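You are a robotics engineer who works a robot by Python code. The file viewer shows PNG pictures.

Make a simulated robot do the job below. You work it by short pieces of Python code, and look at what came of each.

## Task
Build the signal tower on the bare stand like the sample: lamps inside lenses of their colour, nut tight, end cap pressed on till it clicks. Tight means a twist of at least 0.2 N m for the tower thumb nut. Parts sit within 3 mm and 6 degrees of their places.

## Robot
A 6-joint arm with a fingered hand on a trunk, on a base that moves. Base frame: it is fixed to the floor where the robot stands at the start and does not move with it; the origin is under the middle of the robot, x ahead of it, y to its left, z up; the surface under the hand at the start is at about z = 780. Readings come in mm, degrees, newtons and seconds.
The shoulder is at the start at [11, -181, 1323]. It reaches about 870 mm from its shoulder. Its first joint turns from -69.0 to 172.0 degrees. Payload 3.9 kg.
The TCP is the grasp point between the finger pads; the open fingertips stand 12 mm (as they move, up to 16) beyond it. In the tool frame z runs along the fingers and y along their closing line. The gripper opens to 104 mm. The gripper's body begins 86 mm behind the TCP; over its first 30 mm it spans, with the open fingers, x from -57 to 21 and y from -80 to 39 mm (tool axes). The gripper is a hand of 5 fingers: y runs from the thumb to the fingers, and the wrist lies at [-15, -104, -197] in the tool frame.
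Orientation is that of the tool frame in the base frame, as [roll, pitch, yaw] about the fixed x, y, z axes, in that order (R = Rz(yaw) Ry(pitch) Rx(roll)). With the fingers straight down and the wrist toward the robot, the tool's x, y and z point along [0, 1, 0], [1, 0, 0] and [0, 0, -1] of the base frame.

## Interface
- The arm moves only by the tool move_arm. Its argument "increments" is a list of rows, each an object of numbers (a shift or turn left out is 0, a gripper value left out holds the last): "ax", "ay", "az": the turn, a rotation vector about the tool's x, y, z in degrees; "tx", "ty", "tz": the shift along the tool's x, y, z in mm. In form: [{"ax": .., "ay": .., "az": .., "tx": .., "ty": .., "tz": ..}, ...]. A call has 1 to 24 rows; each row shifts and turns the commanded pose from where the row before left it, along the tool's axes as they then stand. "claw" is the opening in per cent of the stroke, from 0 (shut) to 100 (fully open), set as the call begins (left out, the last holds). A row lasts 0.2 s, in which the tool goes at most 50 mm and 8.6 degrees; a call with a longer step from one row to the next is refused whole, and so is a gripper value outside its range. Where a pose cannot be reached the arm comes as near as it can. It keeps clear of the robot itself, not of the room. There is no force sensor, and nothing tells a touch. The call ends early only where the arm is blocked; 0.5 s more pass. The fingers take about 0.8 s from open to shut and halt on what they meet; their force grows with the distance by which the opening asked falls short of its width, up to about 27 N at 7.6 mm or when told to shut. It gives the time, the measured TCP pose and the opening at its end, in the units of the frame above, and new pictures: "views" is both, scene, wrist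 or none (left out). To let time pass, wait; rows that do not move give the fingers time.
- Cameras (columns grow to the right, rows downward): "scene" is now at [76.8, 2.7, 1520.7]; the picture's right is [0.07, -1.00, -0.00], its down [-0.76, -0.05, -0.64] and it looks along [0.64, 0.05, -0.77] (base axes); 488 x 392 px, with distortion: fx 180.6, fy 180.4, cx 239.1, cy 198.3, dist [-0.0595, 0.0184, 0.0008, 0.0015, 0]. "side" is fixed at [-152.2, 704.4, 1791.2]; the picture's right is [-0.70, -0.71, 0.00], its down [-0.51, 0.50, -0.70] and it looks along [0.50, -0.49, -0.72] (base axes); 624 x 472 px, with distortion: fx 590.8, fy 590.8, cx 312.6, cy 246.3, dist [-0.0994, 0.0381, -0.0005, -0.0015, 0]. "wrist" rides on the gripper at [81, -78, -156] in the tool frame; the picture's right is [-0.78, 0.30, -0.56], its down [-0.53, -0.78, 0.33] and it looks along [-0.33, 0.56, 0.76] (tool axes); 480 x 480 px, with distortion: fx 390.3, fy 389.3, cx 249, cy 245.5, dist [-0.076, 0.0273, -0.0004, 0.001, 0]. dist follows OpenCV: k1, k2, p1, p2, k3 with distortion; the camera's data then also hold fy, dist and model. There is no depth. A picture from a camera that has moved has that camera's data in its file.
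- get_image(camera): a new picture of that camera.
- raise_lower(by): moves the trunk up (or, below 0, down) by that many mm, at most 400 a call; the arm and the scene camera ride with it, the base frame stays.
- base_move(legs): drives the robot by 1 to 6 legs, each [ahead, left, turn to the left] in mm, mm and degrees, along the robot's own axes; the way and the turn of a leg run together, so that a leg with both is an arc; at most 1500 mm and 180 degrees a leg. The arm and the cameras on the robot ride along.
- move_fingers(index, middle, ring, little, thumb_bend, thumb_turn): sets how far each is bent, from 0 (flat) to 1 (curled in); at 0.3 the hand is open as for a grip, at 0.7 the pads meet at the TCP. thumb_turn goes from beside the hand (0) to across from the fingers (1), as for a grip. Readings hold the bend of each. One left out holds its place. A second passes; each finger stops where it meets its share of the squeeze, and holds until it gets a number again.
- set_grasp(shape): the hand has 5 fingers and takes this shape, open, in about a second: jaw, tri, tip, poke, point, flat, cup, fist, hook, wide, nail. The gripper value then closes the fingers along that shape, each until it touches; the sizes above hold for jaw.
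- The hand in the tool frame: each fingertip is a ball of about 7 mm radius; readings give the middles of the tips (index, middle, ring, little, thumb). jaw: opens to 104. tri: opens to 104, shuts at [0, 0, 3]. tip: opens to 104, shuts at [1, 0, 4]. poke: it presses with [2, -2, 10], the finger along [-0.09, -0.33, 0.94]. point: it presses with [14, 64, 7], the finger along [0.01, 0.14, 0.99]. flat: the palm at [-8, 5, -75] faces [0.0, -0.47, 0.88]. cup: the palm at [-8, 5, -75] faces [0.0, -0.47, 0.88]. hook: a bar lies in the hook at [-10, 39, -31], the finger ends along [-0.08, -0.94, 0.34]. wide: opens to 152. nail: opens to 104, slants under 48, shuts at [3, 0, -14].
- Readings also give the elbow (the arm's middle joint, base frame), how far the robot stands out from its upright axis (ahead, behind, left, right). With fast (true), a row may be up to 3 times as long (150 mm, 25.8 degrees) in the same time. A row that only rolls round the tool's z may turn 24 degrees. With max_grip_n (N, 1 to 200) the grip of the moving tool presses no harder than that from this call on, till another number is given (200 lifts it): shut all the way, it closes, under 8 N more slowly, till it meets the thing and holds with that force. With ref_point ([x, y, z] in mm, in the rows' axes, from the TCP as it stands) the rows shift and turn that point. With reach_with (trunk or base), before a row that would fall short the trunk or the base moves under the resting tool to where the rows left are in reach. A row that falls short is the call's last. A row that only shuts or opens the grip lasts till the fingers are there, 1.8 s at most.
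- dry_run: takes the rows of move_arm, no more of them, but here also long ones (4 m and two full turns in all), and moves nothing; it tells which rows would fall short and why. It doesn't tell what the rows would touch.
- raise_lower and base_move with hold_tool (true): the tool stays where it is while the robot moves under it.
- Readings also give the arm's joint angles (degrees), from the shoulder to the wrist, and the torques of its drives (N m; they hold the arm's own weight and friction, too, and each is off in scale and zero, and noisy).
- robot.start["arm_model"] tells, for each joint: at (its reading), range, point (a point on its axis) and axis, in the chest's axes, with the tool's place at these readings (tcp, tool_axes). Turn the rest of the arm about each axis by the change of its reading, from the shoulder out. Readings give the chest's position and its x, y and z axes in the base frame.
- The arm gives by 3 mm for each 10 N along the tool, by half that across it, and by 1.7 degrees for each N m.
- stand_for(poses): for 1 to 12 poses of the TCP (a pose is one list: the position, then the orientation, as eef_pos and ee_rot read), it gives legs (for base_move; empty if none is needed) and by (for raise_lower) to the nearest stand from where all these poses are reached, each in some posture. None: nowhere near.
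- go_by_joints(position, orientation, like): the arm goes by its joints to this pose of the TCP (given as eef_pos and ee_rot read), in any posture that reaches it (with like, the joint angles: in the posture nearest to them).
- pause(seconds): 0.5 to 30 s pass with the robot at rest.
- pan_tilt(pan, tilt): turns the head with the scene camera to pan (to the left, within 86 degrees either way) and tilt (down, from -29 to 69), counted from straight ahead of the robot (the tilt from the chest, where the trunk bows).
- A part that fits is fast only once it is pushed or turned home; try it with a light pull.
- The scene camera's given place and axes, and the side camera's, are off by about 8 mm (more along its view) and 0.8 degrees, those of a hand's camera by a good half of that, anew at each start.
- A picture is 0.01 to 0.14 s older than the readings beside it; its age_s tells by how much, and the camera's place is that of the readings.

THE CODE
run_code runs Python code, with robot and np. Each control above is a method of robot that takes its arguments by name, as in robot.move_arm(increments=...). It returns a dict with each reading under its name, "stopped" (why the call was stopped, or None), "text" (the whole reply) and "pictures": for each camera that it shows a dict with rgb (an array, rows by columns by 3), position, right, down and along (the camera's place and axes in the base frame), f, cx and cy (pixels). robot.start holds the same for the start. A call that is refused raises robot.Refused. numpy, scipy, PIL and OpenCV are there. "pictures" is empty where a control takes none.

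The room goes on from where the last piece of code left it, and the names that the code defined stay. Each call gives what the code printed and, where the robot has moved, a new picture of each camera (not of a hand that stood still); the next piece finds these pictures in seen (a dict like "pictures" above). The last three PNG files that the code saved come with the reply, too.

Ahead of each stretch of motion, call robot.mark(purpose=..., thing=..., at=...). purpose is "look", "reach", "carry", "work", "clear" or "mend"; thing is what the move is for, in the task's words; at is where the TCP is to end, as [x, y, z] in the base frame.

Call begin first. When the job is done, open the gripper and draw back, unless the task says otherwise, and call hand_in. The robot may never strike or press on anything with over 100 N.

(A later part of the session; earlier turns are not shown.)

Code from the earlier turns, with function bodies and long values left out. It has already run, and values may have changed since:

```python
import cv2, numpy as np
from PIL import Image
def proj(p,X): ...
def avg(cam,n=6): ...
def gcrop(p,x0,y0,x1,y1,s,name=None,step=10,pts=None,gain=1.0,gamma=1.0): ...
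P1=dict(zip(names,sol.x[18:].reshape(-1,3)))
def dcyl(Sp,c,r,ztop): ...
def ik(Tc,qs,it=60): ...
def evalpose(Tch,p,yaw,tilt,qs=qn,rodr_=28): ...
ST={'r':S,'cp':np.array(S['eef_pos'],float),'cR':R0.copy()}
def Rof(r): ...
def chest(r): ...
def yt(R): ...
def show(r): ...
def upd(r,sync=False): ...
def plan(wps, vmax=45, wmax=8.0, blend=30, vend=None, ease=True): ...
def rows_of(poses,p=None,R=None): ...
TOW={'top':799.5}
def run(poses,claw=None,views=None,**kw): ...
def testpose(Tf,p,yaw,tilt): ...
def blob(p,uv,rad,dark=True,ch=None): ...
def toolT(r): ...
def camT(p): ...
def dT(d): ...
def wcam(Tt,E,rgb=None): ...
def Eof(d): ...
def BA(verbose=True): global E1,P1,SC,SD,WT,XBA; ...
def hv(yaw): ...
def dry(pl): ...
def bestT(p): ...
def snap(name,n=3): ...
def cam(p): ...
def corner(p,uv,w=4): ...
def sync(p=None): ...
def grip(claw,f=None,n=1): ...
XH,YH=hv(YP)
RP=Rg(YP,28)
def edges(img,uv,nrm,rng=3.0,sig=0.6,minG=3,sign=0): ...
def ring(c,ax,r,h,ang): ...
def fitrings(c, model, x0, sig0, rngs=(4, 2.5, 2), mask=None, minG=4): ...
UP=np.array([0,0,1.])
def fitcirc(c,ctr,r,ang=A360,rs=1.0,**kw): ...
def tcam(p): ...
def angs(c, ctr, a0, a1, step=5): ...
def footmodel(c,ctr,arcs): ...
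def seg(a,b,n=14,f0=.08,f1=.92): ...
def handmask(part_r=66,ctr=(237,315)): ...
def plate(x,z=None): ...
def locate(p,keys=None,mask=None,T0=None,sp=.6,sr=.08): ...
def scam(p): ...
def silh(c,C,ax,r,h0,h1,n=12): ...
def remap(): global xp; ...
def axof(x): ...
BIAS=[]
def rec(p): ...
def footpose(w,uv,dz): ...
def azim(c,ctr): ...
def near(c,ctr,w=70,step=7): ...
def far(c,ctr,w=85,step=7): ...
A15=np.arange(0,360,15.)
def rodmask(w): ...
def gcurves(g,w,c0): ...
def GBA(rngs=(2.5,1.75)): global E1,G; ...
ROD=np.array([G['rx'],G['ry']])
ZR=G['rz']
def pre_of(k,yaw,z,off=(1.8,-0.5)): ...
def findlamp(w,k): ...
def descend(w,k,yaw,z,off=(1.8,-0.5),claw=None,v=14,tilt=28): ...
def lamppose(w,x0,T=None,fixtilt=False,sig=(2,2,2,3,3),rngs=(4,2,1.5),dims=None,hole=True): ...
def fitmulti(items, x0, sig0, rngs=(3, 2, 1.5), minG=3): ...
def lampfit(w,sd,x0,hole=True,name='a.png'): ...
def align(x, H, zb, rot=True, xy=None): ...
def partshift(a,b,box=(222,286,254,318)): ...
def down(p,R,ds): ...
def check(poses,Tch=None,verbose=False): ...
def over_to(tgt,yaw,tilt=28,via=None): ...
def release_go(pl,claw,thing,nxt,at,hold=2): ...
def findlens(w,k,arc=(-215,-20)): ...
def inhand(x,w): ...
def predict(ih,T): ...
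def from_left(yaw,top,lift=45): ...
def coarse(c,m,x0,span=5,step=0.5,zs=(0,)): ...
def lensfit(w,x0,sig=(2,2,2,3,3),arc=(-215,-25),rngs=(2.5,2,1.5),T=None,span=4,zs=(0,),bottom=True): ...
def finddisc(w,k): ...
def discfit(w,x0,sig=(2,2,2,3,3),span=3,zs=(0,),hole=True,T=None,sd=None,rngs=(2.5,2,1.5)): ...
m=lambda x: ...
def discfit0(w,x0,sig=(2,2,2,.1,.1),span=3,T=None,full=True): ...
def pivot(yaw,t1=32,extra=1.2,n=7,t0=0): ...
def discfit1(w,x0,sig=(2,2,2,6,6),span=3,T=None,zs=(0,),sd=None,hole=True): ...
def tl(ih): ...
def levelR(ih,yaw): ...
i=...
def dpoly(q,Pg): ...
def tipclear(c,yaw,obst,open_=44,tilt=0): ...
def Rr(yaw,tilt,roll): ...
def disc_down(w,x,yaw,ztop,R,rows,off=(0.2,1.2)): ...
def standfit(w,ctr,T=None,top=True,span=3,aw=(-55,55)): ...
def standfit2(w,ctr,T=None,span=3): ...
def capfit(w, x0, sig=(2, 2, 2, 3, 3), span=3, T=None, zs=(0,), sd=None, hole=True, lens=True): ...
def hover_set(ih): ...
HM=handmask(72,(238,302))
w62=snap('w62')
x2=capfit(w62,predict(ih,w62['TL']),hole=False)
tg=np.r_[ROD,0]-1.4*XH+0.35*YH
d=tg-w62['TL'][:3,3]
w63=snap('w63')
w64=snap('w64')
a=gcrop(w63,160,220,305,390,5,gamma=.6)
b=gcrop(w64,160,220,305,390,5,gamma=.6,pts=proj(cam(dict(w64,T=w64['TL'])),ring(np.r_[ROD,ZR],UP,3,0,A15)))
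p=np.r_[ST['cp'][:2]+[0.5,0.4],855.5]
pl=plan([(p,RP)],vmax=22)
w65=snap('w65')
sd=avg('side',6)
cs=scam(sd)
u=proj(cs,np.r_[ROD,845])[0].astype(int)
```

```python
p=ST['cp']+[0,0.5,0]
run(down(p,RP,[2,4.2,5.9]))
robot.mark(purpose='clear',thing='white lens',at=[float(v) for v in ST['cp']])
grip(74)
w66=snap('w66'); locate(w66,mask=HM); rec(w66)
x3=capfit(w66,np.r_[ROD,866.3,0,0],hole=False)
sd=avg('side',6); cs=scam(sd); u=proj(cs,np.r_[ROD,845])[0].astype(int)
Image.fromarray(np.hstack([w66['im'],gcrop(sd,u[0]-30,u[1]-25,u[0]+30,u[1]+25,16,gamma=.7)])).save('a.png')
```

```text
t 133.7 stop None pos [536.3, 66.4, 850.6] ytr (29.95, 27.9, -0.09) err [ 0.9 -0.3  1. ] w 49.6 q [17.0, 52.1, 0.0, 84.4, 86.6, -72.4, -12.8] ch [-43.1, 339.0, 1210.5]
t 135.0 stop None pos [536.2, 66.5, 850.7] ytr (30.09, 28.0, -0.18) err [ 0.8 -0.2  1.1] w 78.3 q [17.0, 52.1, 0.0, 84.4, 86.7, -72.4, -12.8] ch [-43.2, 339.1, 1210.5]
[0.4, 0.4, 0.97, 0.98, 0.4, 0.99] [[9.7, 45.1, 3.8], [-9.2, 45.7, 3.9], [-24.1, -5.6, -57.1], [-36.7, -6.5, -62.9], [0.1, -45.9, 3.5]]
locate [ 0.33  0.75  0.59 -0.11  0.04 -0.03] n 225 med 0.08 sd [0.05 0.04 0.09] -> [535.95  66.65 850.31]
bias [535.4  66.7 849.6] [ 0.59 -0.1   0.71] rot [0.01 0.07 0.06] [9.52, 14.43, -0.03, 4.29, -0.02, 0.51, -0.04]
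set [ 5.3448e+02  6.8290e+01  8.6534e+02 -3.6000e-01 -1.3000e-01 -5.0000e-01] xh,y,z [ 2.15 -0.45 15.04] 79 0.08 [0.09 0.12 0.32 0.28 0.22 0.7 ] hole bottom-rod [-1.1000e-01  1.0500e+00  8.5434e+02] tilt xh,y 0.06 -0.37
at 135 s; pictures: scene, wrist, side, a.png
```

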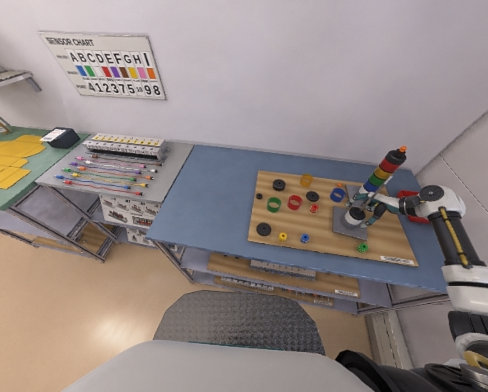

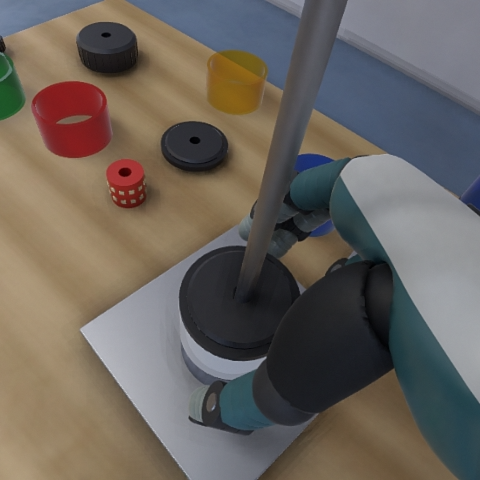

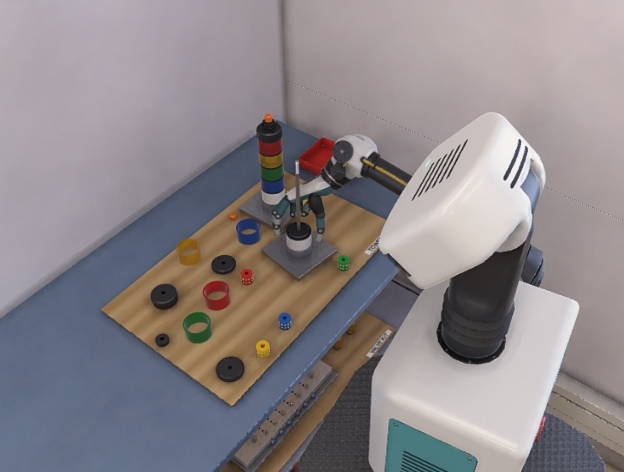

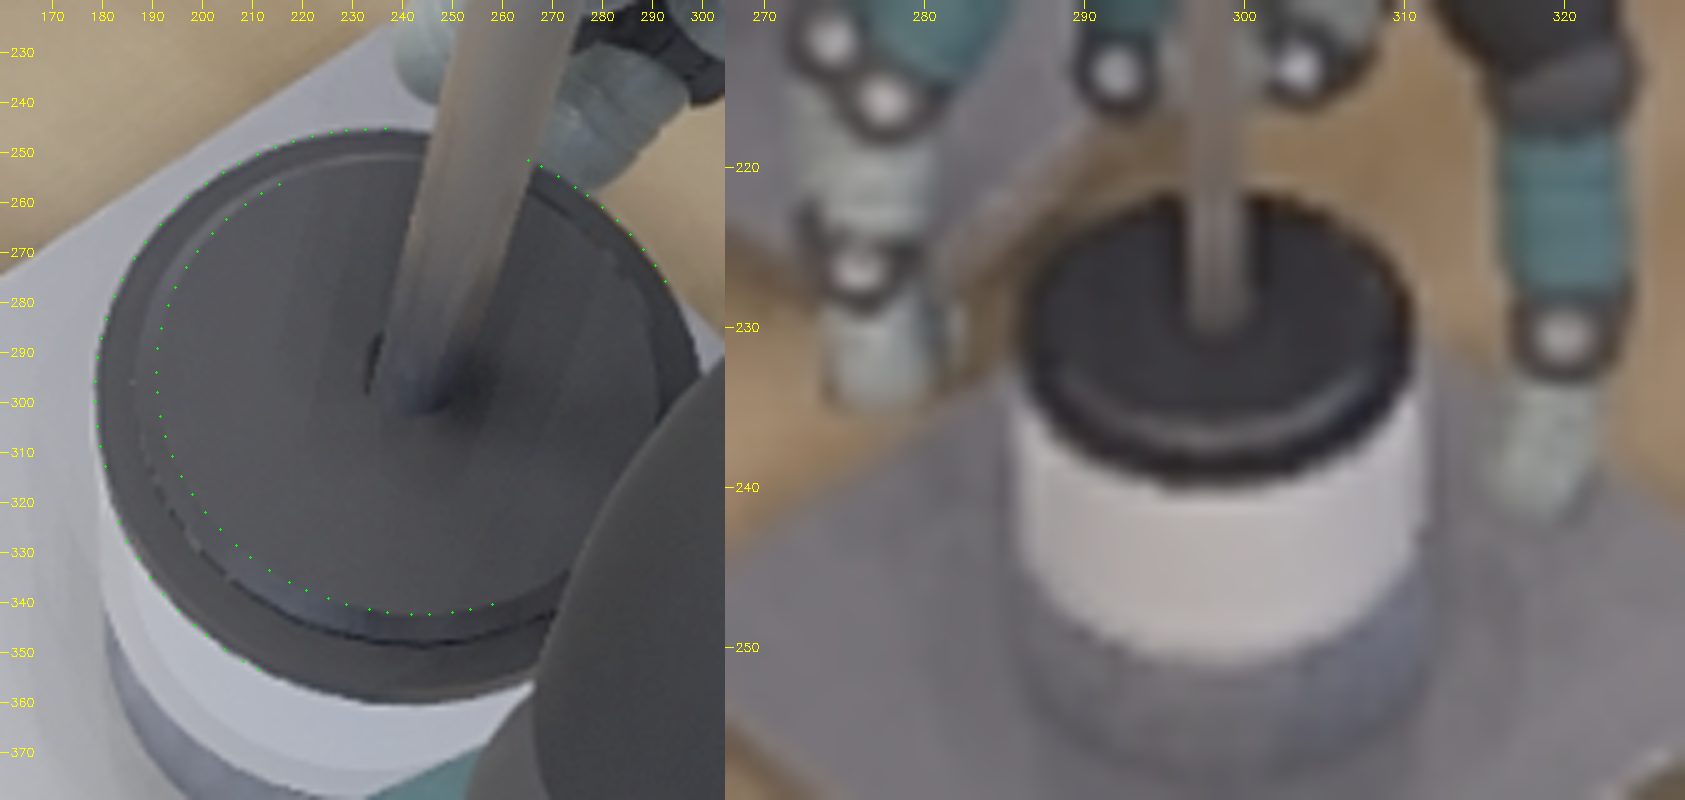

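```python
TOW['top']=866.3
yaw=10; tgt=pre_of('lampB',yaw,850); print(P1['lampB'],tgt)
pl=plan(over_to(tgt,yaw)); check(pl); dry(pl)
robot.mark(purpose='reach',thing='blue lamp',at=[float(v) for v in pre_of('lampB',yaw,808)])
run(pl)
w67=snap('w67'); i=findlamp(w67,'lampB'); gcrop(w67,170,260,300,400,6,'a.png',pts=i['fit'])
```

```text
[408.57564493 228.86522027 813.34646635] [409.38061552 227.1793904  850.        ]
rows 16 ikerr 4.4 margin/rod/tower/sample/armz [  7.  18.   9.  52. 873.] q2 35.0 90.0 dqmax 29.0 qend [-12.  35.   0. 132.  38. -64.  39.]
would fall short: row 12 (row 12: the arm can't take that pose from this posture; short by 44.0 mm and 2.0 degrees; another posture of the arm reaches the last pose; with reach_with the robot looks for a place from which the rows are in reach)
fingertips at the last pose, as now bent (base frame): [[453.0, 245.0, 851.0], [456.0, 229.0, 843.0], [413.0, 178.0, 890.0], [414.0, 164.0, 890.0], [364.0, 220.0, 848.0]]
Traceback (most recent call last):
  File "code86", line 3, in <module>
    pl=plan(over_to(tgt,yaw)); check(pl); dry(pl)
                                          ~~~^^^^
  File "code18", line 6, in dry
    if not t.startswith('every'): print(t); raise RuntimeError('dry run')
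                                            ^^^^^^^^^^^^^^^^^^^^^^^^^^^^^
RuntimeError: dry run
at 135 s; pictures: scene, wrist, side
```

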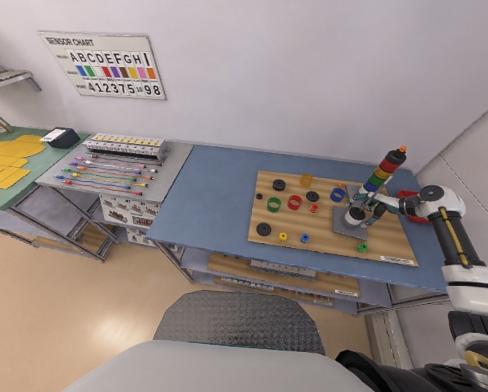

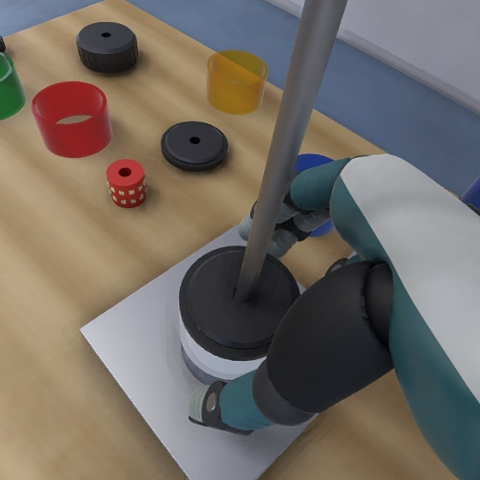

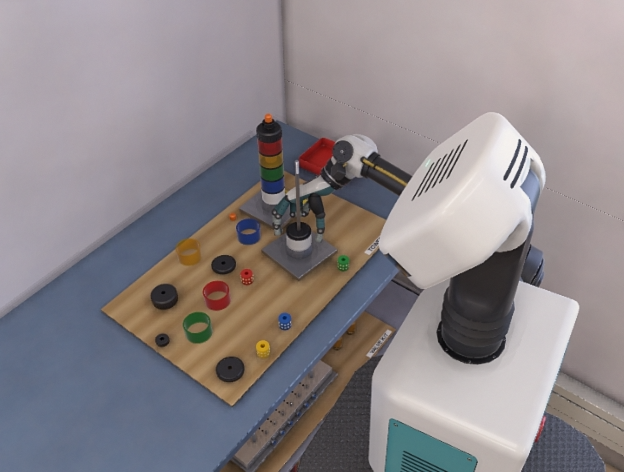

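```python
check(pl,verbose=True)
Tch=chest(ST['r'])
for yw in (-15,0,15,30,45):
    for z in (808,860,950):
        e=evalpose(Tch,pre_of('lampB',yw,z),yw,28); print(yw,z,None if e is None else (e[0].round(),np.round(e[1:])))
```

```text
[537.  64. 866.] (30.0, 28.0, 0.0) [ 18.  54.   0.  84.  88. -73. -12.] [  0.  42.  18.   9.  54. 963.]
[538.  63. 893.] (30.0, 28.0, -0.0) [ 19.  56.   0.  87.  90. -74.  -9.] [  0.  41.  20.  18.  53. 978.]
[538.  62. 935.] (30.0, 28.0, -0.0) [ 20.  60.   0.  90.  93. -75.  -5.] [   0.   40.   21.   55.   52. 1001.]
[538.  61. 980.] (30.0, 28.0, -0.0) [ 23.  63.   0.  92.  95. -78.  -2.] [   0.   37.   21.   99.   52. 1023.]
[ 538.   61. 1024.] (30.0, 28.0, -0.0) [ 28.  65.   0.  93.  96. -82.   2.] [   0.   33.   33.  143.   52. 1040.]
[ 539.   64. 1068.] (29.82, 28.0, -0.0) [ 35.  64.   0.  93.  96. -88.   6.] [   0.   27.   32.  187.   64. 1049.]
[ 546.  101. 1087.] (27.73, 28.0, -0.0) [ 40.  59.   0.  97.  89. -91.  14.] [   0.   24.   31.  208.   79. 1033.]
[ 548.  145. 1087.] (24.9, 28.0, -0.0) [ 40.  52.   0. 103.  81. -93.  22.] [   0.   22.   59.  212.  102. 1011.]
[ 520.  168. 1064.] (21.26, 28.0, 0.0) [ 29.  58.   0. 115.  80. -83.  32.] [   0.   29.   55.  200.  125. 1008.]
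[ 488.  185. 1038.] (17.8, 28.0, -0.0) [ 15.  68.   0. 125.  78. -68.  42.] [   0.   19.   44.  178.  154. 1037.]
[ 458.  201. 1010.] (14.57, 28.0, -0.0) [ -7.  90.   0. 134.  71. -39.  60.] [   4.   10.   63.  160.  191. 1111.]
[439. 211. 971.] (12.76, 28.0, 0.0) [-10.  77.   0. 137.  57. -47.  62.] [   2.    7.   79.  134.  211. 1069.]
[425. 219. 930.] (11.43, 28.0, -0.0) [ -9.  58.   0. 137.  49. -59.  54.] [  0.   7.  93. 113. 227. 971.]
[413. 225. 892.] (10.36, 28.0, -0.0) [-11.  45.   0. 136.  42. -64.  47.] [  0.   8. 107. 104. 241. 910.]
[409. 227. 867.] (10.0, 28.0, 0.0) [-12.  39.   0. 134.  39. -65.  42.] [  0.  10. 111.  97. 246. 884.]
[409. 227. 850.] (10.0, 28.0, 0.0) [-12.  35.   0. 132.  38. -64.  39.] [  0.  12. 111.  91. 246. 873.]
rows 16 ikerr 4.4 margin/rod/tower/sample/armz [  7.  18.   9.  52. 873.] q2 35.0 90.0 dqmax 29.0 qend [-12.  35.   0. 132.  38. -64.  39.]
-15 808 (array([-14.,   9.,   0., 130.,   6., -67.,  45.]), array([ 14., 107., 260.,  25.]))
-15 860 (array([-11.,  11.,   0., 137.,   7., -77.,  47.]), array([  7., 107., 260.,  27.]))
-15 950 (array([  0.,  16.,   0., 147.,  12., -97.,  53.]), array([ -3., 107., 260.,  37.]))
0 808 (array([-14.,  22.,   0., 129.,  24., -64.,  38.]), array([ 15.,  93., 254.,  46.]))
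0 860 (array([-12.,  28.,   0., 136.,  26., -70.,  46.]), array([  8.,  93., 254.,  61.]))
0 950 (array([ -8.,  47.,   0., 145.,  35., -75.,  64.]), array([ -1.,  93., 254., 130.]))
15 808 (array([-12.,  32.,   0., 126.,  43., -62.,  27.]), array([ 18.,  85., 243.,  71.]))
15 860 (array([-11.,  41.,   0., 132.,  45., -63.,  36.]), array([ 12.,  85., 243., 102.]))
15 950 (array([-15.,  74.,   0., 141.,  51., -47.,  63.]), array([  3.,  85., 243., 258.]))
30 808 (array([ -7.,  37.,   0., 120.,  60., -65.,  10.]), array([ 24.,  74., 233.,  85.]))
30 860 (array([ -6.,  46.,   0., 127.,  63., -64.,  19.]), array([ 17.,  71., 231., 121.]))
30 950 (array([ -4.,  68.,   0., 135.,  74., -55.,  34.]), array([  9.,  81., 233., 236.]))
45 808 (array([  1.,  36.,   0., 114.,  71., -75.,  -6.]), array([ 30.,  36., 196.,  84.]))
45 860 (array([  2.,  43.,   0., 120.,  76., -75.,   2.]), array([ 24.,  33., 193., 114.]))
45 950 (array([  7.,  57.,   0., 127.,  86., -73.,  13.]), array([ 17.,  47., 195., 186.]))
at 135 s; pictures: none, as the robot has not moved
```

```python
yaw=30; tgt=pre_of('lampB',yaw,850)
VB=[([548,150,1090],RP),([500,215,975],RP)]
pl=plan(over_to(tgt,yaw,via=VB)); check(pl); dry(pl)
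robot.mark(purpose='reach',thing='blue lamp',at=[float(v) for v in pre_of('lampB',yaw,808)])
run(pl)
w67=snap('w67'); i=findlamp(w67,'lampB'); gcrop(w67,170,260,300,400,6,'a.png',pts=i['fit'])
```

```text
rows 16 ikerr 0.0 margin/rod/tower/sample/armz [ 16.  18.   9.  52. 903.] q2 44.0 65.0 dqmax 10.0 qend [ -6.  44.   0. 126.  63. -65.  18.]
t 139.3 stop None pos [411.5, 226.7, 851.2] ytr (30.0, 27.9, -0.0) err [ 1.6 -0.9  1.2] w 77.3 q [-5.5, 43.1, 0.0, 126.0, 62.2, -65.8, 18.0] ch [-44.0, 339.7, 1210.5]
lampB [407.98 229.06] [-0.6  0.2] 45 0.27
at 139 s; pictures: scene, wrist, side, a.png
```

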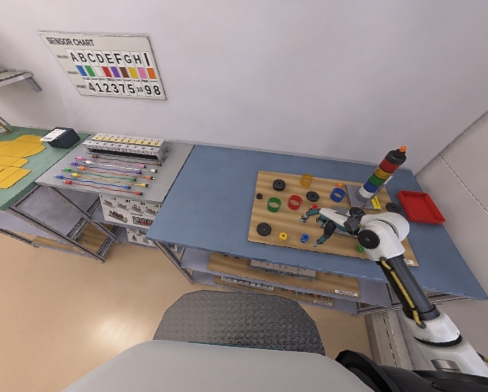

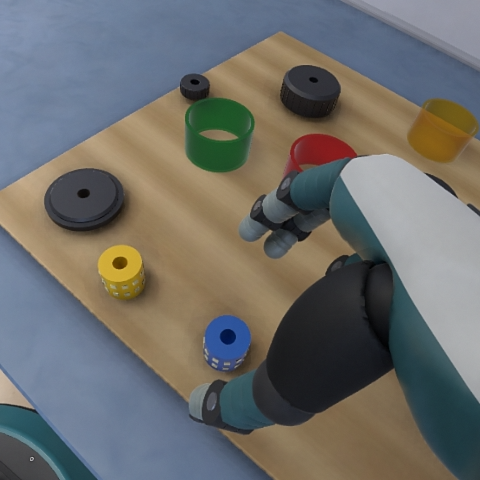

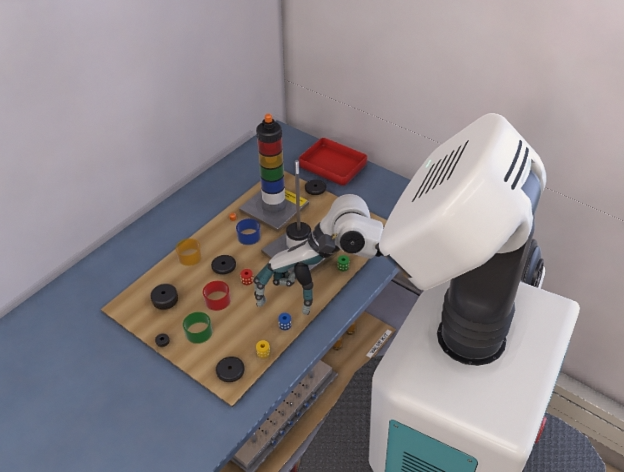

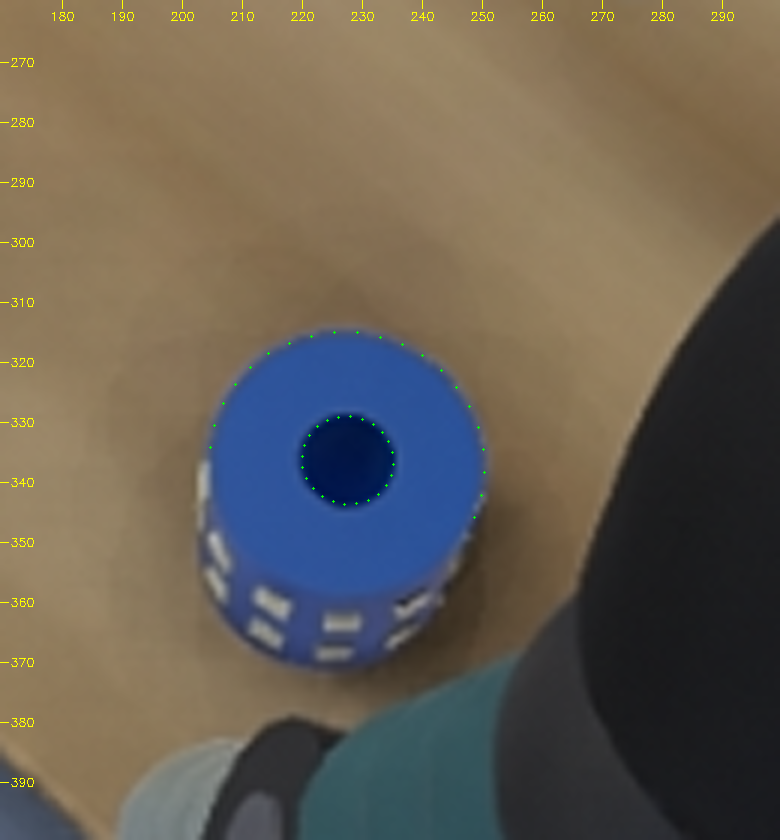

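```python
descend(w67,'lampB',30,808,claw=42)
grip(0,5,n=2)
w68=snap('w68'); x=lamppose(w68,np.r_[P1['lampB'],0,0]); gcrop(w68,180,250,300,380,6,'a.png',pts=w68['fi']['fit'])
```

```text
t 140.5 stop None pos [407.6, 230.2, 807.7] ytr (30.0, 28.0, 0.0) err [-0.6  1.8  0.3] w 43.1 q [-6.4, 35.9, 0.0, 121.0, 58.9, -66.1, 10.7] ch [-44.1, 339.8, 1210.5]
t 142.3 stop None pos [408.8, 229.2, 809.8] ytr (30.0, 27.9, -0.0) err [0.6 0.8 2.4] w 17.4 q [-6.4, 36.0, 0.0, 121.0, 58.9, -66.1, 10.8] ch [-44.2, 339.8, 1210.5]
[0.63, 0.62, 0.98, 0.99, 0.63, 1.0] [[9.1, 16.3, 4.4], [-7.8, 16.8, 4.0], [-24.1, -7.1, -59.3], [-35.8, -8.0, -64.6], [-0.1, -19.3, 3.8]]
lamp [ 4.0855e+02  2.3048e+02  8.1391e+02  5.0000e-01 -5.5000e-01  4.5000e+00
  1.2950e+01] rel [-0.11  1.09  4.71] 102 0.06 [0.2  0.13 0.49 0.58 0.6 ]
at 142 s; pictures: scene, wrist, side, a.png
```

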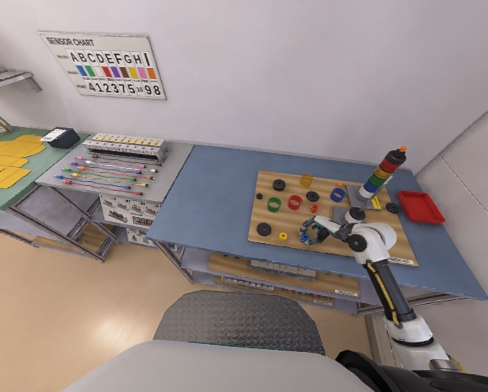

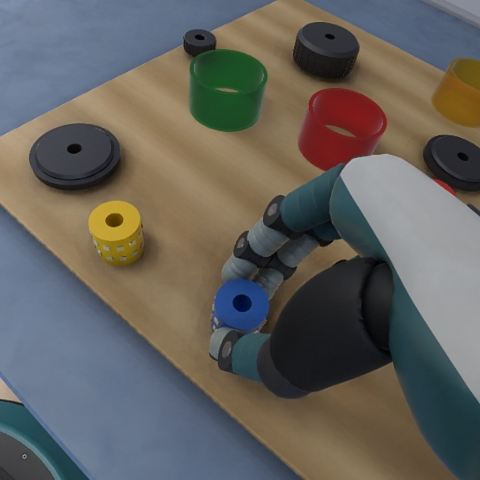

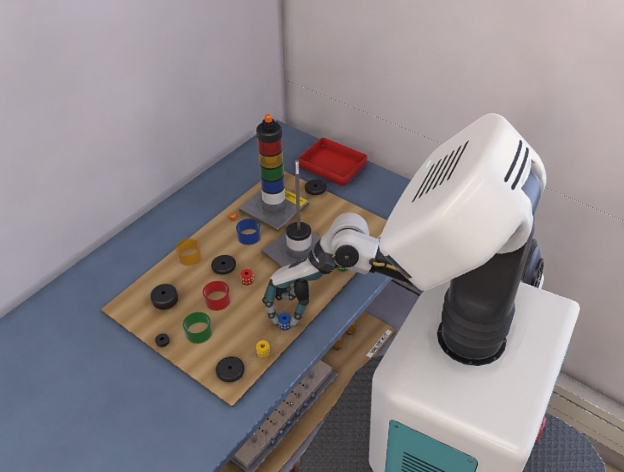

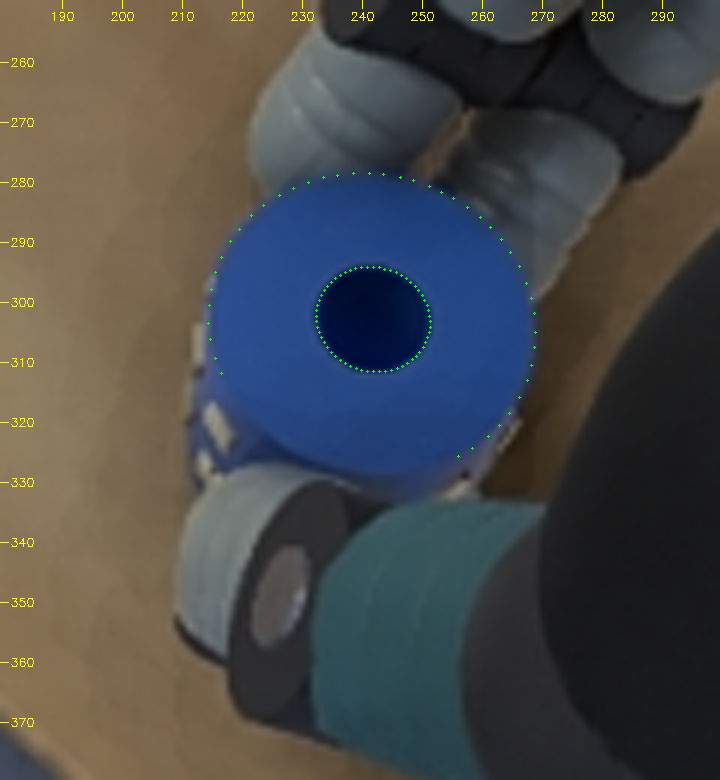

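```python
ihl=inhand(x,w68); top=np.r_[ROD,ZR+4+25]-RP@ihl[0]-[0.4,0.3,0]; print(top)
p=ST['cp'].copy()
pl=plan([(p+[3,0,45],RP,25),([500,215,985],RP),([548,150,top[2]+12],RP),(top+[0,0,7],RP,35),(top,RP,15)]); check(pl); dry(pl)
robot.mark(purpose='carry',thing='blue lamp',at=[float(top[0]),float(top[1]),886.6])
run(pl)
w69=snap('w69'); LM=handmask(40,(241,308)); locate(w69,mask=LM); rec(w69); sd=avg('side',6)
x=lampfit(w69,sd,predict(ihl,w69['TL']))
```

```text
[ 534.36855811   65.88064049 1079.11014782]
rows 12 ikerr 0.0 margin/rod/tower/sample/armz [ 19.  33.  85.  72. 884.] q2 36.0 65.0 dqmax 8.0 qend [ 36.  65.   0.  94.  97. -88.   7.]
t 145.8 stop None pos [535.4, 66.3, 1076.6] ytr (29.99, 28.0, -0.18) err [ 1.   0.4 -2.5] w 19.3 q [35.4, 65.5, 0.0, 95.1, 96.5, -87.8, 8.0] ch [-43.0, 339.3, 1210.7]
locate [ 0.02  0.86  0.37 -0.05  0.01 -0.05] n 285 med 0.08 sd [0.22 0.19 0.18] -> [ 535.05   67.26 1076.51]
bias [ 534.4   65.9 1079.1] [ 0.68  1.38 -2.6 ] rot [-0.01  0.11  0.08] [9.91, 13.22, -0.34, 2.57, -0.13, 0.73, -0.01]
lamp [ 5.35860e+02  6.78100e+01  1.08077e+03  1.66000e+00 -1.24000e+00
 -7.90000e-01] rel [0.81 0.56 4.25] 126 0.23 [0.12 0.08 0.3  0.37 0.29 0.25] bottom-rod [0.48 1.1  0.96] tilt xh,y (np.float64(-1.91), np.float64(0.82))
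at 146 s; pictures: scene, wrist, side, a.png
```

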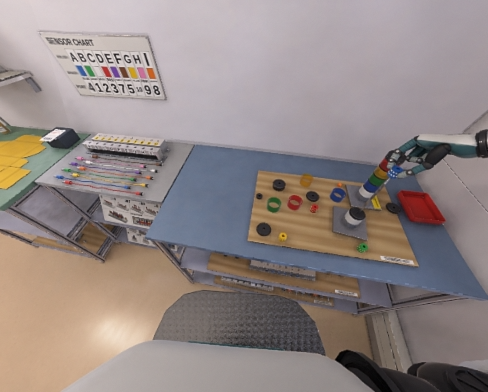

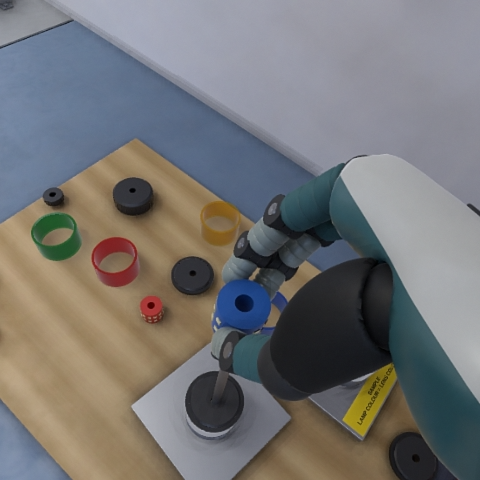

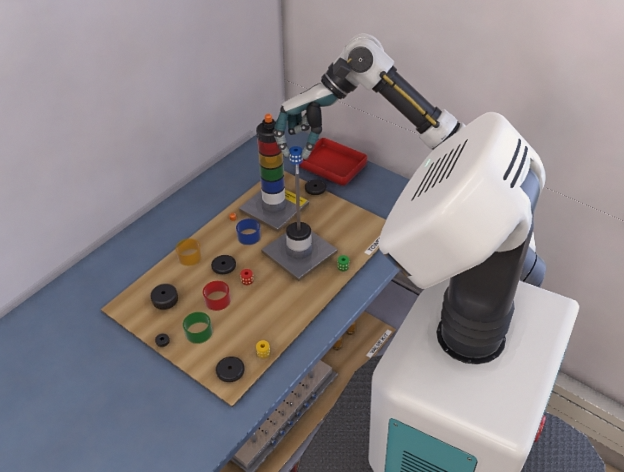

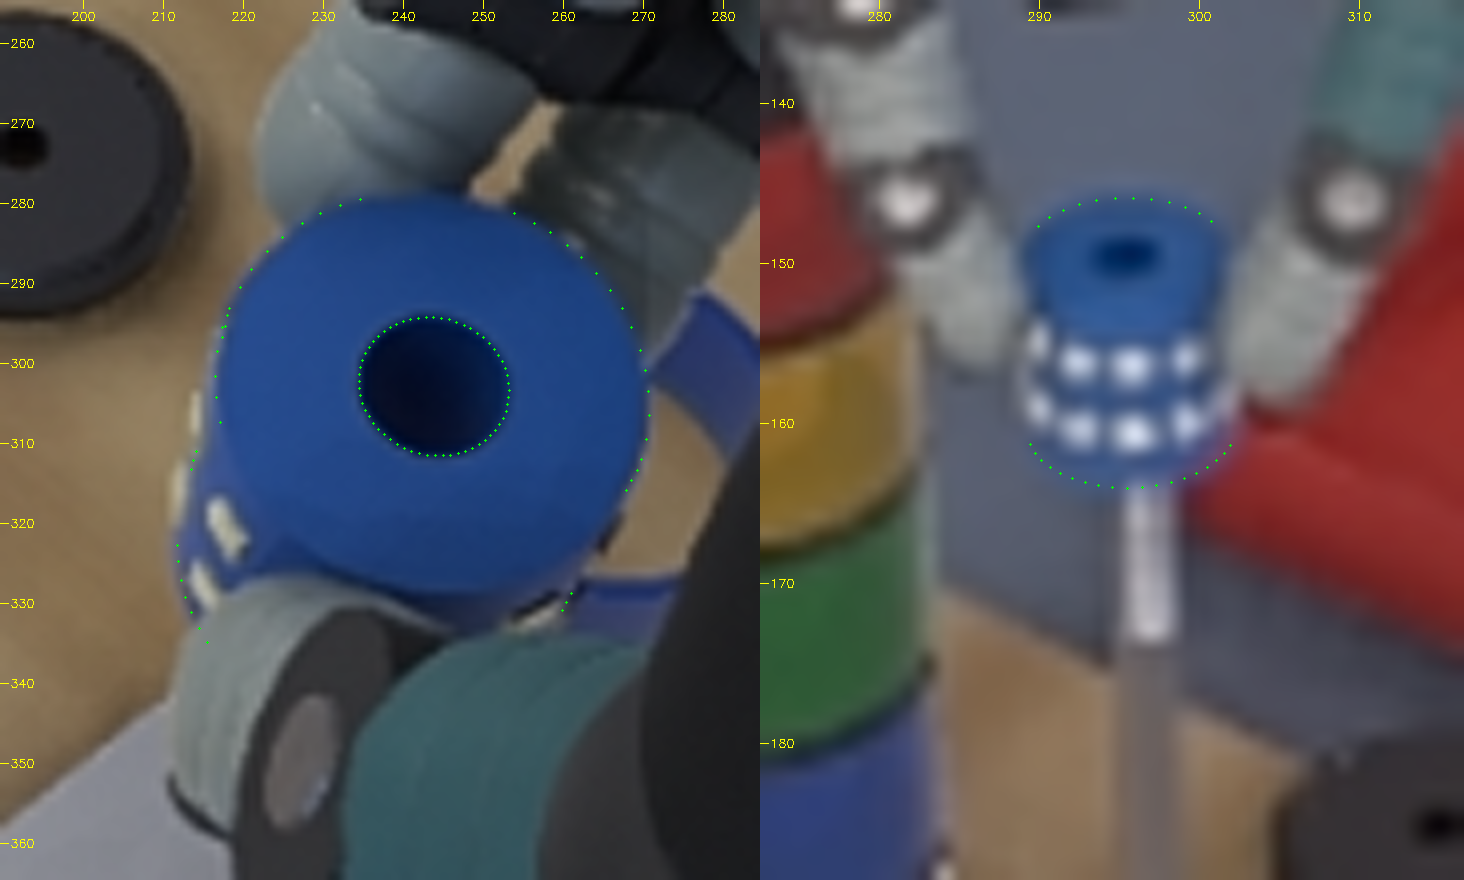

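```python
def look_lamp(name,ihl,hole=True,side=True):
    w=snap(name); locate(w,mask=LM); rec(w); x=lampfit(w,avg('side',6) if side else None,predict(ihl,w['TL']),hole=hole); return w,x,inhand(x,w)
def off_of(x,H): return (x[:3]-H*axof(x))[:2]-ROD
ihl=inhand(x,w69)
p,R=align(x,25,ZR+1.5); run([(p,R)])
w70,x,ihl=look_lamp('w70',ihl)
if np.linalg.norm(off_of(x,25))<0.9:
    p,_=align(x,25,ZR+0.8,rot=False); run([(p,R)]+down(p,R,[1.5,3.5,6]))
    w71=snap('w71'); partshift(w70,w71,box=(214,285,236,325))
```

```text
t 146.4 stop None pos [531.6, 66.9, 1078.8] ytr (29.95, 25.9, 0.72) err [-1.6  1.6 -0.9] w 19.3 q [33.5, 67.6, 0.0, 97.2, 96.9, -85.2, 7.8] ch [-43.4, 339.2, 1210.7]
locate [-1.44  0.07 -0.33  0.08  0.07  0.  ] n 292 med 0.08 sd [0.25 0.19 0.18] -> [ 532.54   66.52 1077.6 ]
bias [ 533.2   65.3 1079.7] [-0.68  1.23 -2.06] rot [-0.07  0.09  0.07] [9.72, 13.6, -0.02, 2.08, -0.19, 0.72, -0.05]
lamp [ 5.33430e+02  6.72900e+01  1.08137e+03 -1.00000e+00 -1.70000e-01
 -1.15000e+00] rel [0.9  0.77 3.77] 128 0.23 [0.14 0.08 0.32 0.47 0.3  0.24] bottom-rod [-0.79  0.11  1.55] tilt xh,y (np.float64(0.35), np.float64(-0.95))
t 147.8 stop None pos [534.5, 63.6, 1073.6] ytr (30.15, 26.1, 0.72) err [ 0.5 -1.6  0.7] w 19.3 q [33.5, 66.9, 0.0, 96.5, 96.3, -85.4, 7.1] ch [-43.2, 339.2, 1210.7]
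shift px [ 0.03 -0.05] 0.99
at 148 s; pictures: scene, wrist, side, a.png
```

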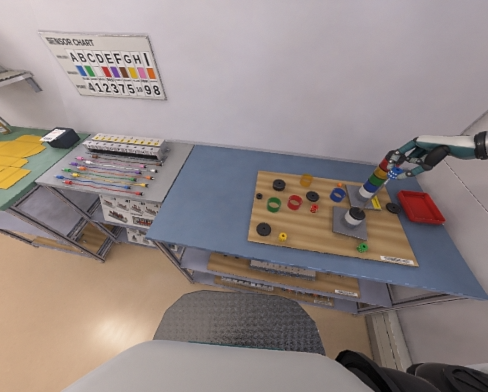

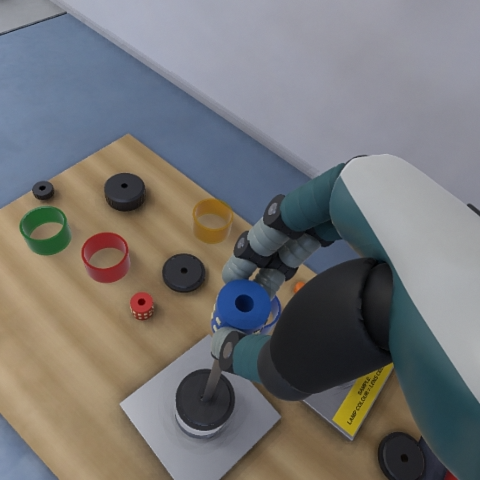

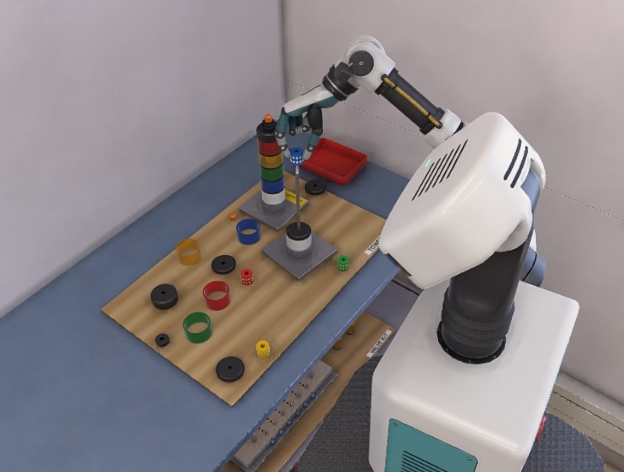

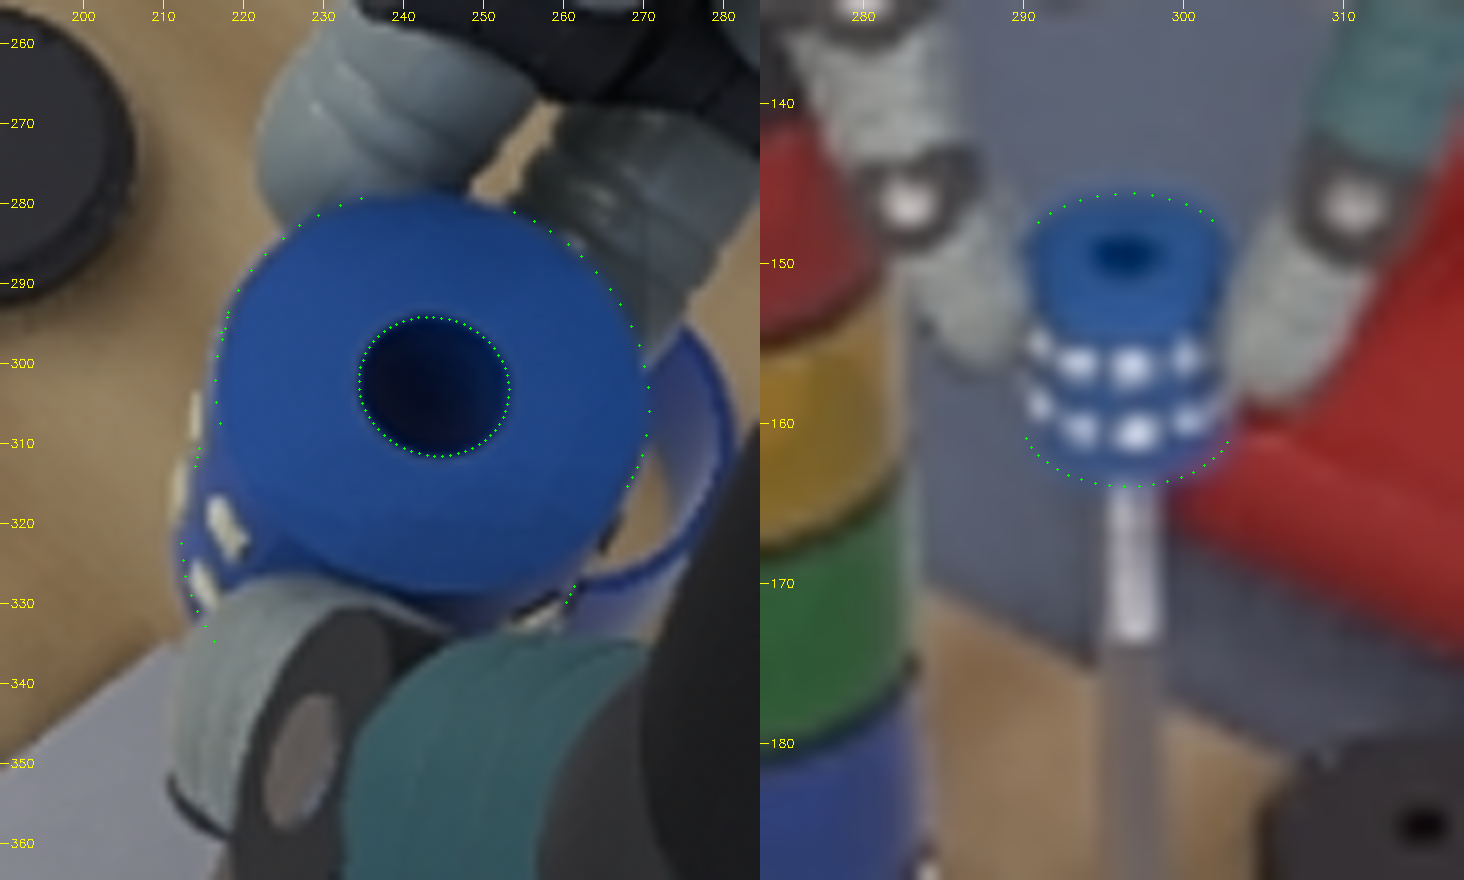

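```python
def cur(w,ih,H,mask):
    locate(w,mask=mask); rec(w); x=predict(ih,w['TL']); print('bottom-rod',off_of(x,H).round(2),'zb',round(x[2]-H,1)); return x
x=cur(w71,ihl,25,LM)
p,_=align(x,25,1027.5,rot=False); p[:2]=ST['cp'][:2]+0.7*(p[:2]-ST['cp'][:2]); H_=ST['cp'][2]-p[2]
run(down(p,R,[-H_+4,-H_*.55,-H_*.2,0]))
w72=snap('w72'); s=partshift(w70,w72,box=(214,285,236,325)); x=cur(w72,ihl,25,LM)
if np.linalg.norm(s)<2.5:
    p,_=align(x,25,1026.5,rot=False); p[:2]=ST['cp'][:2]+0.7*(p[:2]-ST['cp'][:2])
    run(down(p,R,[0,1.5,3.5,7])); w73=snap('w73'); s=partshift(w70,w73,box=(214,285,236,325)); x=cur(w73,ihl,25,LM)
    gcrop(w73,190,235,295,365,6,'a.png')
```

```text
locate [ 0.08  0.83  1.23  0.03  0.01 -0.04] n 293 med 0.07 sd [0.21 0.18 0.18] -> [ 535.1    65.2  1072.57]
bias [ 534.    65.2 1072.9] [ 1.09  0.02 -0.35] rot [-0.03  0.12  0.1 ] [10.59, 13.23, -0.1, 2.12, -0.32, 0.72, -0.08]
bottom-rod [ 1.76 -1.2 ] zb 1051.3
t 148.9 stop None pos [533.3, 65.8, 1048.6] ytr (30.15, 26.1, 0.72) err [ 0.5 -0.2 -0.5] w 19.3 q [28.8, 68.2, 0.0, 97.1, 97.2, -81.1, 5.4] ch [-43.1, 339.4, 1210.7]
shift px [-0.01 -0.3 ] 0.97
locate [-0.11  0.58 -0.31  0.02  0.    0.04] n 290 med 0.07 sd [0.19 0.15 0.17] -> [ 534.2    65.4  1049.84]
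bias [ 532.8   66.  1049.1] [ 1.42 -0.62  0.76] rot [-0.02  0.11  0.1 ] [9.06, 14.68, -0.79, 1.77, -0.33, 0.72, -0.11]
bottom-rod [ 0.86 -1.  ] zb 1028.6
t 150.1 stop None pos [532.5, 66.0, 1045.1] ytr (29.96, 26.1, 0.9) err [ 0.3 -0.7  5.1] w 20.0 q [27.2, 68.8, 0.0, 97.5, 97.7, -79.4, 4.9] ch [-44.2, 338.6, 1210.1]
shift px [ 0.67 -1.43] 0.938
locate [-0.58  0.27  0.67  0.01 -0.02 -0.1 ] n 285 med 0.06 sd [0.2  0.15 0.16] -> [ 532.93   65.95 1043.69]
bias [ 532.2   66.7 1040. ] [ 0.75 -0.77  3.72] rot [ 0.01 -0.1   0.04] [5.93, 13.18, -0.68, 2.53, -0.3, -0.38, -0.18]
bottom-rod [-0.33 -0.44] zb 1022.5
at 150 s; pictures: scene, wrist, side, a.png
```

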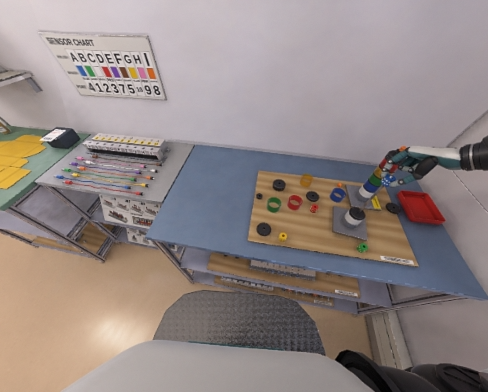

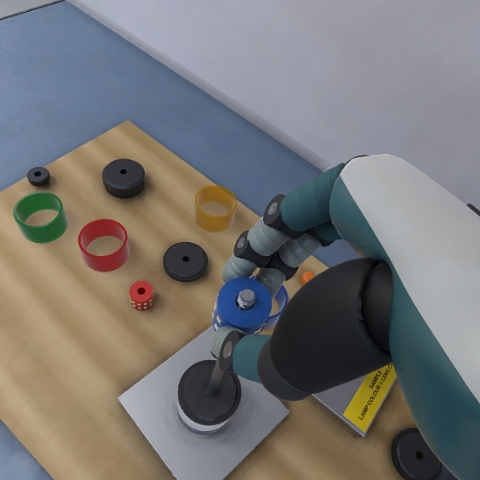

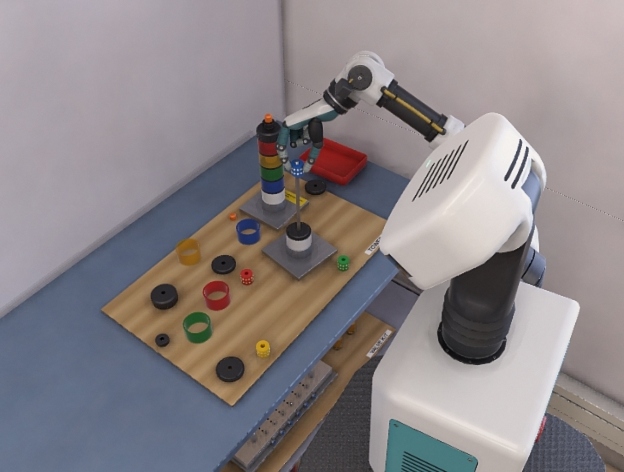

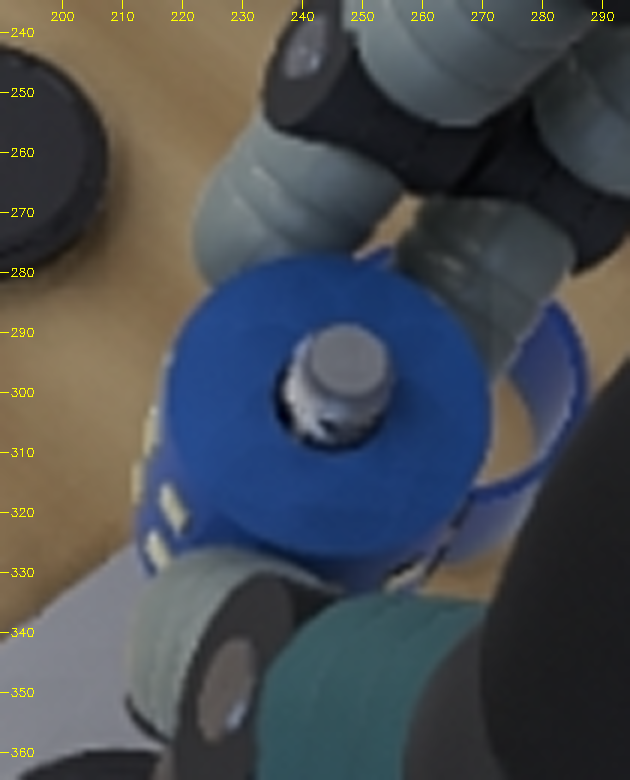

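```python
p=ST['cp']+[0.55,0.6,0]
run([(ST['cp']+[0,0,3.5],R),(p+[0,0,4.5],R),(p+[0,0,3.5],R),(p+[0,0,2],R),(p+[0,0,0],R)])
w74=snap('w74'); s=partshift(w70,w74,box=(214,285,236,325)); x=cur(w74,ihl,25,LM)
gcrop(w74,190,235,295,365,6,'a.png')
```

```text
t 151.4 stop None pos [533.7, 66.5, 1039.7] ytr (30.04, 26.1, 0.54) err [ 1.  -0.8 -0.3] w 19.0 q [27.0, 68.3, 0.0, 97.4, 97.2, -79.5, 4.8] ch [-42.6, 338.3, 1211.6]
shift px [-0.63  0.6 ] 0.928
locate [-0.95  0.14  0.1  -0.03 -0.03 -0.03] n 289 med 0.07 sd [0.19 0.14 0.16] -> [ 533.93   66.2  1039.58]
bias [ 532.7   67.3 1040. ] [ 1.21 -1.12 -0.39] rot [-0.05  0.18  0.07] [9.07, 14.6, -0.01, 2.71, 0.01, 0.57, -0.02]
bottom-rod [ 0.57 -0.21] zb 1018.3
at 151 s; pictures: scene, wrist, side, a.png
```

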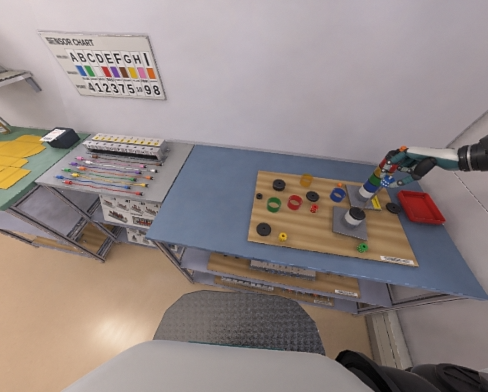

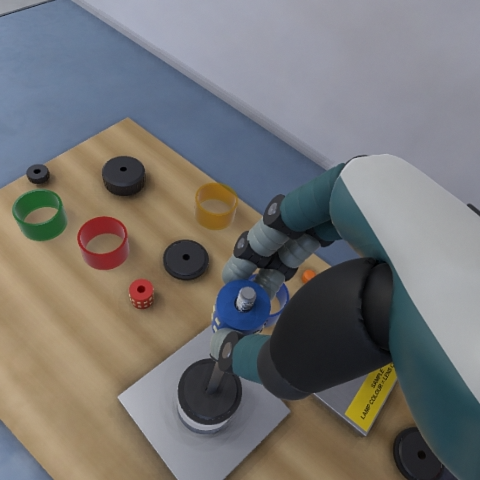

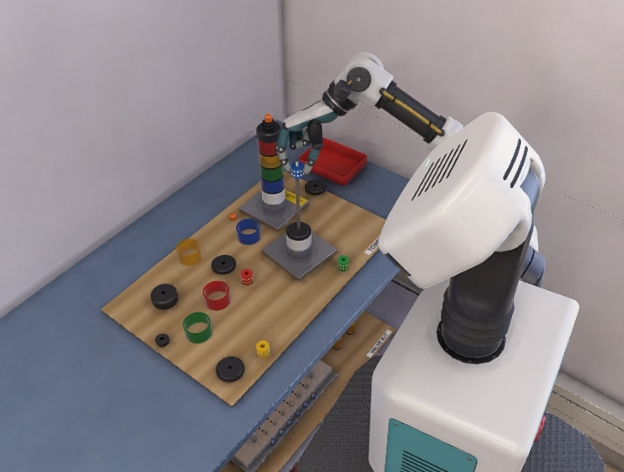

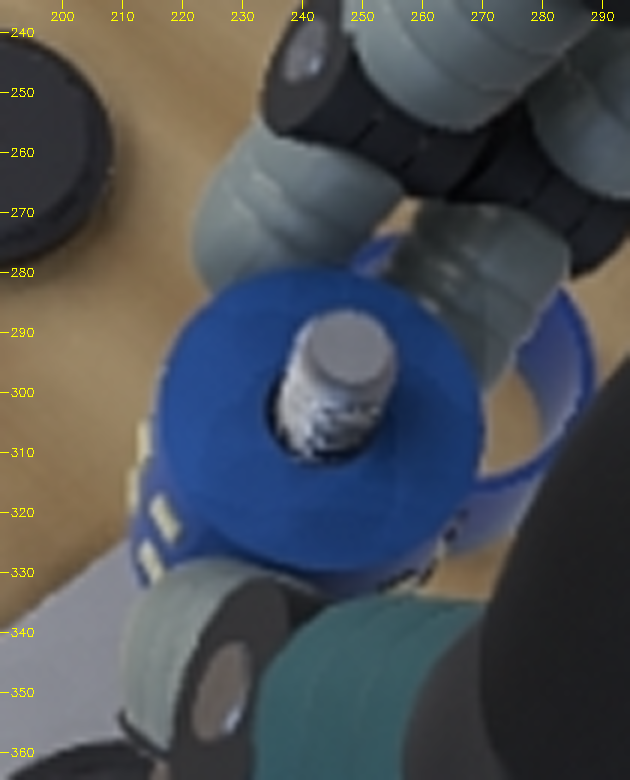

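```python
def slide_to(z,dxy=(0,0),R=None,v=22):
    R=ST['cR'] if R is None else R; p=np.r_[ST['cp'][:2]+dxy,z]
    pl=plan([(p+[0,0,6],R)],vmax=v)+down(p,R,[-2.5,0]); check(pl); return run(pl)
slide_to(887.0,(0.3,-0.3))
w75=snap('w75'); s=partshift(w70,w75,box=(214,285,236,325)); x=cur(w75,ihl,25,LM)
if abs(x[2]-25-866.3)<2.5:
    robot.mark(purpose='clear',thing='blue lamp',at=[float(v) for v in ST['cp']]); grip(62)
    w76=snap('w76'); locate(w76,mask=HM); x=lampfit(w76,avg('side',6),np.r_[ROD,891.3,0,0],hole=False)
```

```text
rows 10 ikerr 0.0 margin/rod/tower/sample/armz [ 38.  11.  13.  59. 980.] q2 57.0 68.0 dqmax 3.0 qend [ 15.  57.   0.  90.  89. -70.  -9.]
t 153.7 stop None pos [533.9, 66.4, 886.6] ytr (29.99, 26.2, 0.63) err [ 0.9 -0.6 -0.4] w 19.4 q [15.4, 57.4, 0.0, 90.4, 89.0, -70.5, -8.4] ch [-42.7, 338.7, 1211.6]
shift px [ 3.9 14. ] 0.518
locate [-0.05  0.14 -0.65  0.01 -0.   -0.04] n 246 med 0.08 sd [0.07 0.05 0.1 ] -> [534.88  65.74 887.2 ]
bias [533.  67. 887.] [ 1.86 -1.28  0.2 ] rot [-0.01  0.11  0.06] [8.64, 14.53, 0.13, 3.07, -0.39, 0.39, -0.14]
bottom-rod [ 1.55 -0.65] zb 866.0
t 155.2 stop None pos [533.6, 65.9, 886.6] ytr (29.95, 26.0, 0.72) err [ 0.6 -1.1 -0.4] w 66.4 q [15.3, 57.4, 0.0, 90.5, 89.1, -70.5, -8.4] ch [-42.9, 338.5, 1211.6]
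[0.45, 0.45, 0.95, 0.96, 0.44, 1.0] [[9.3, 40.6, 3.9], [-10.1, 39.2, 4.4], [-24.7, -7.2, -56.3], [-35.8, -8.2, -61.9], [-0.1, -41.0, 3.2]]
locate [-0.02  0.12 -0.61  0.06  0.07 -0.04] n 233 med 0.07 sd [0.07 0.05 0.11] -> [534.51  65.3  887.18]
lamp [533.01  67.   892.41  -1.45   1.78  -2.11] rel [-1.5   1.7   5.23] 66 0.65 [0.26 0.17 0.43 0.66 0.68 0.31] bottom-rod [  -1.02   -1.03 -187.4 ] tilt xh,y (np.float64(2.26), np.float64(-0.37))
at 155 s; pictures: scene, wrist, side, a.png
```

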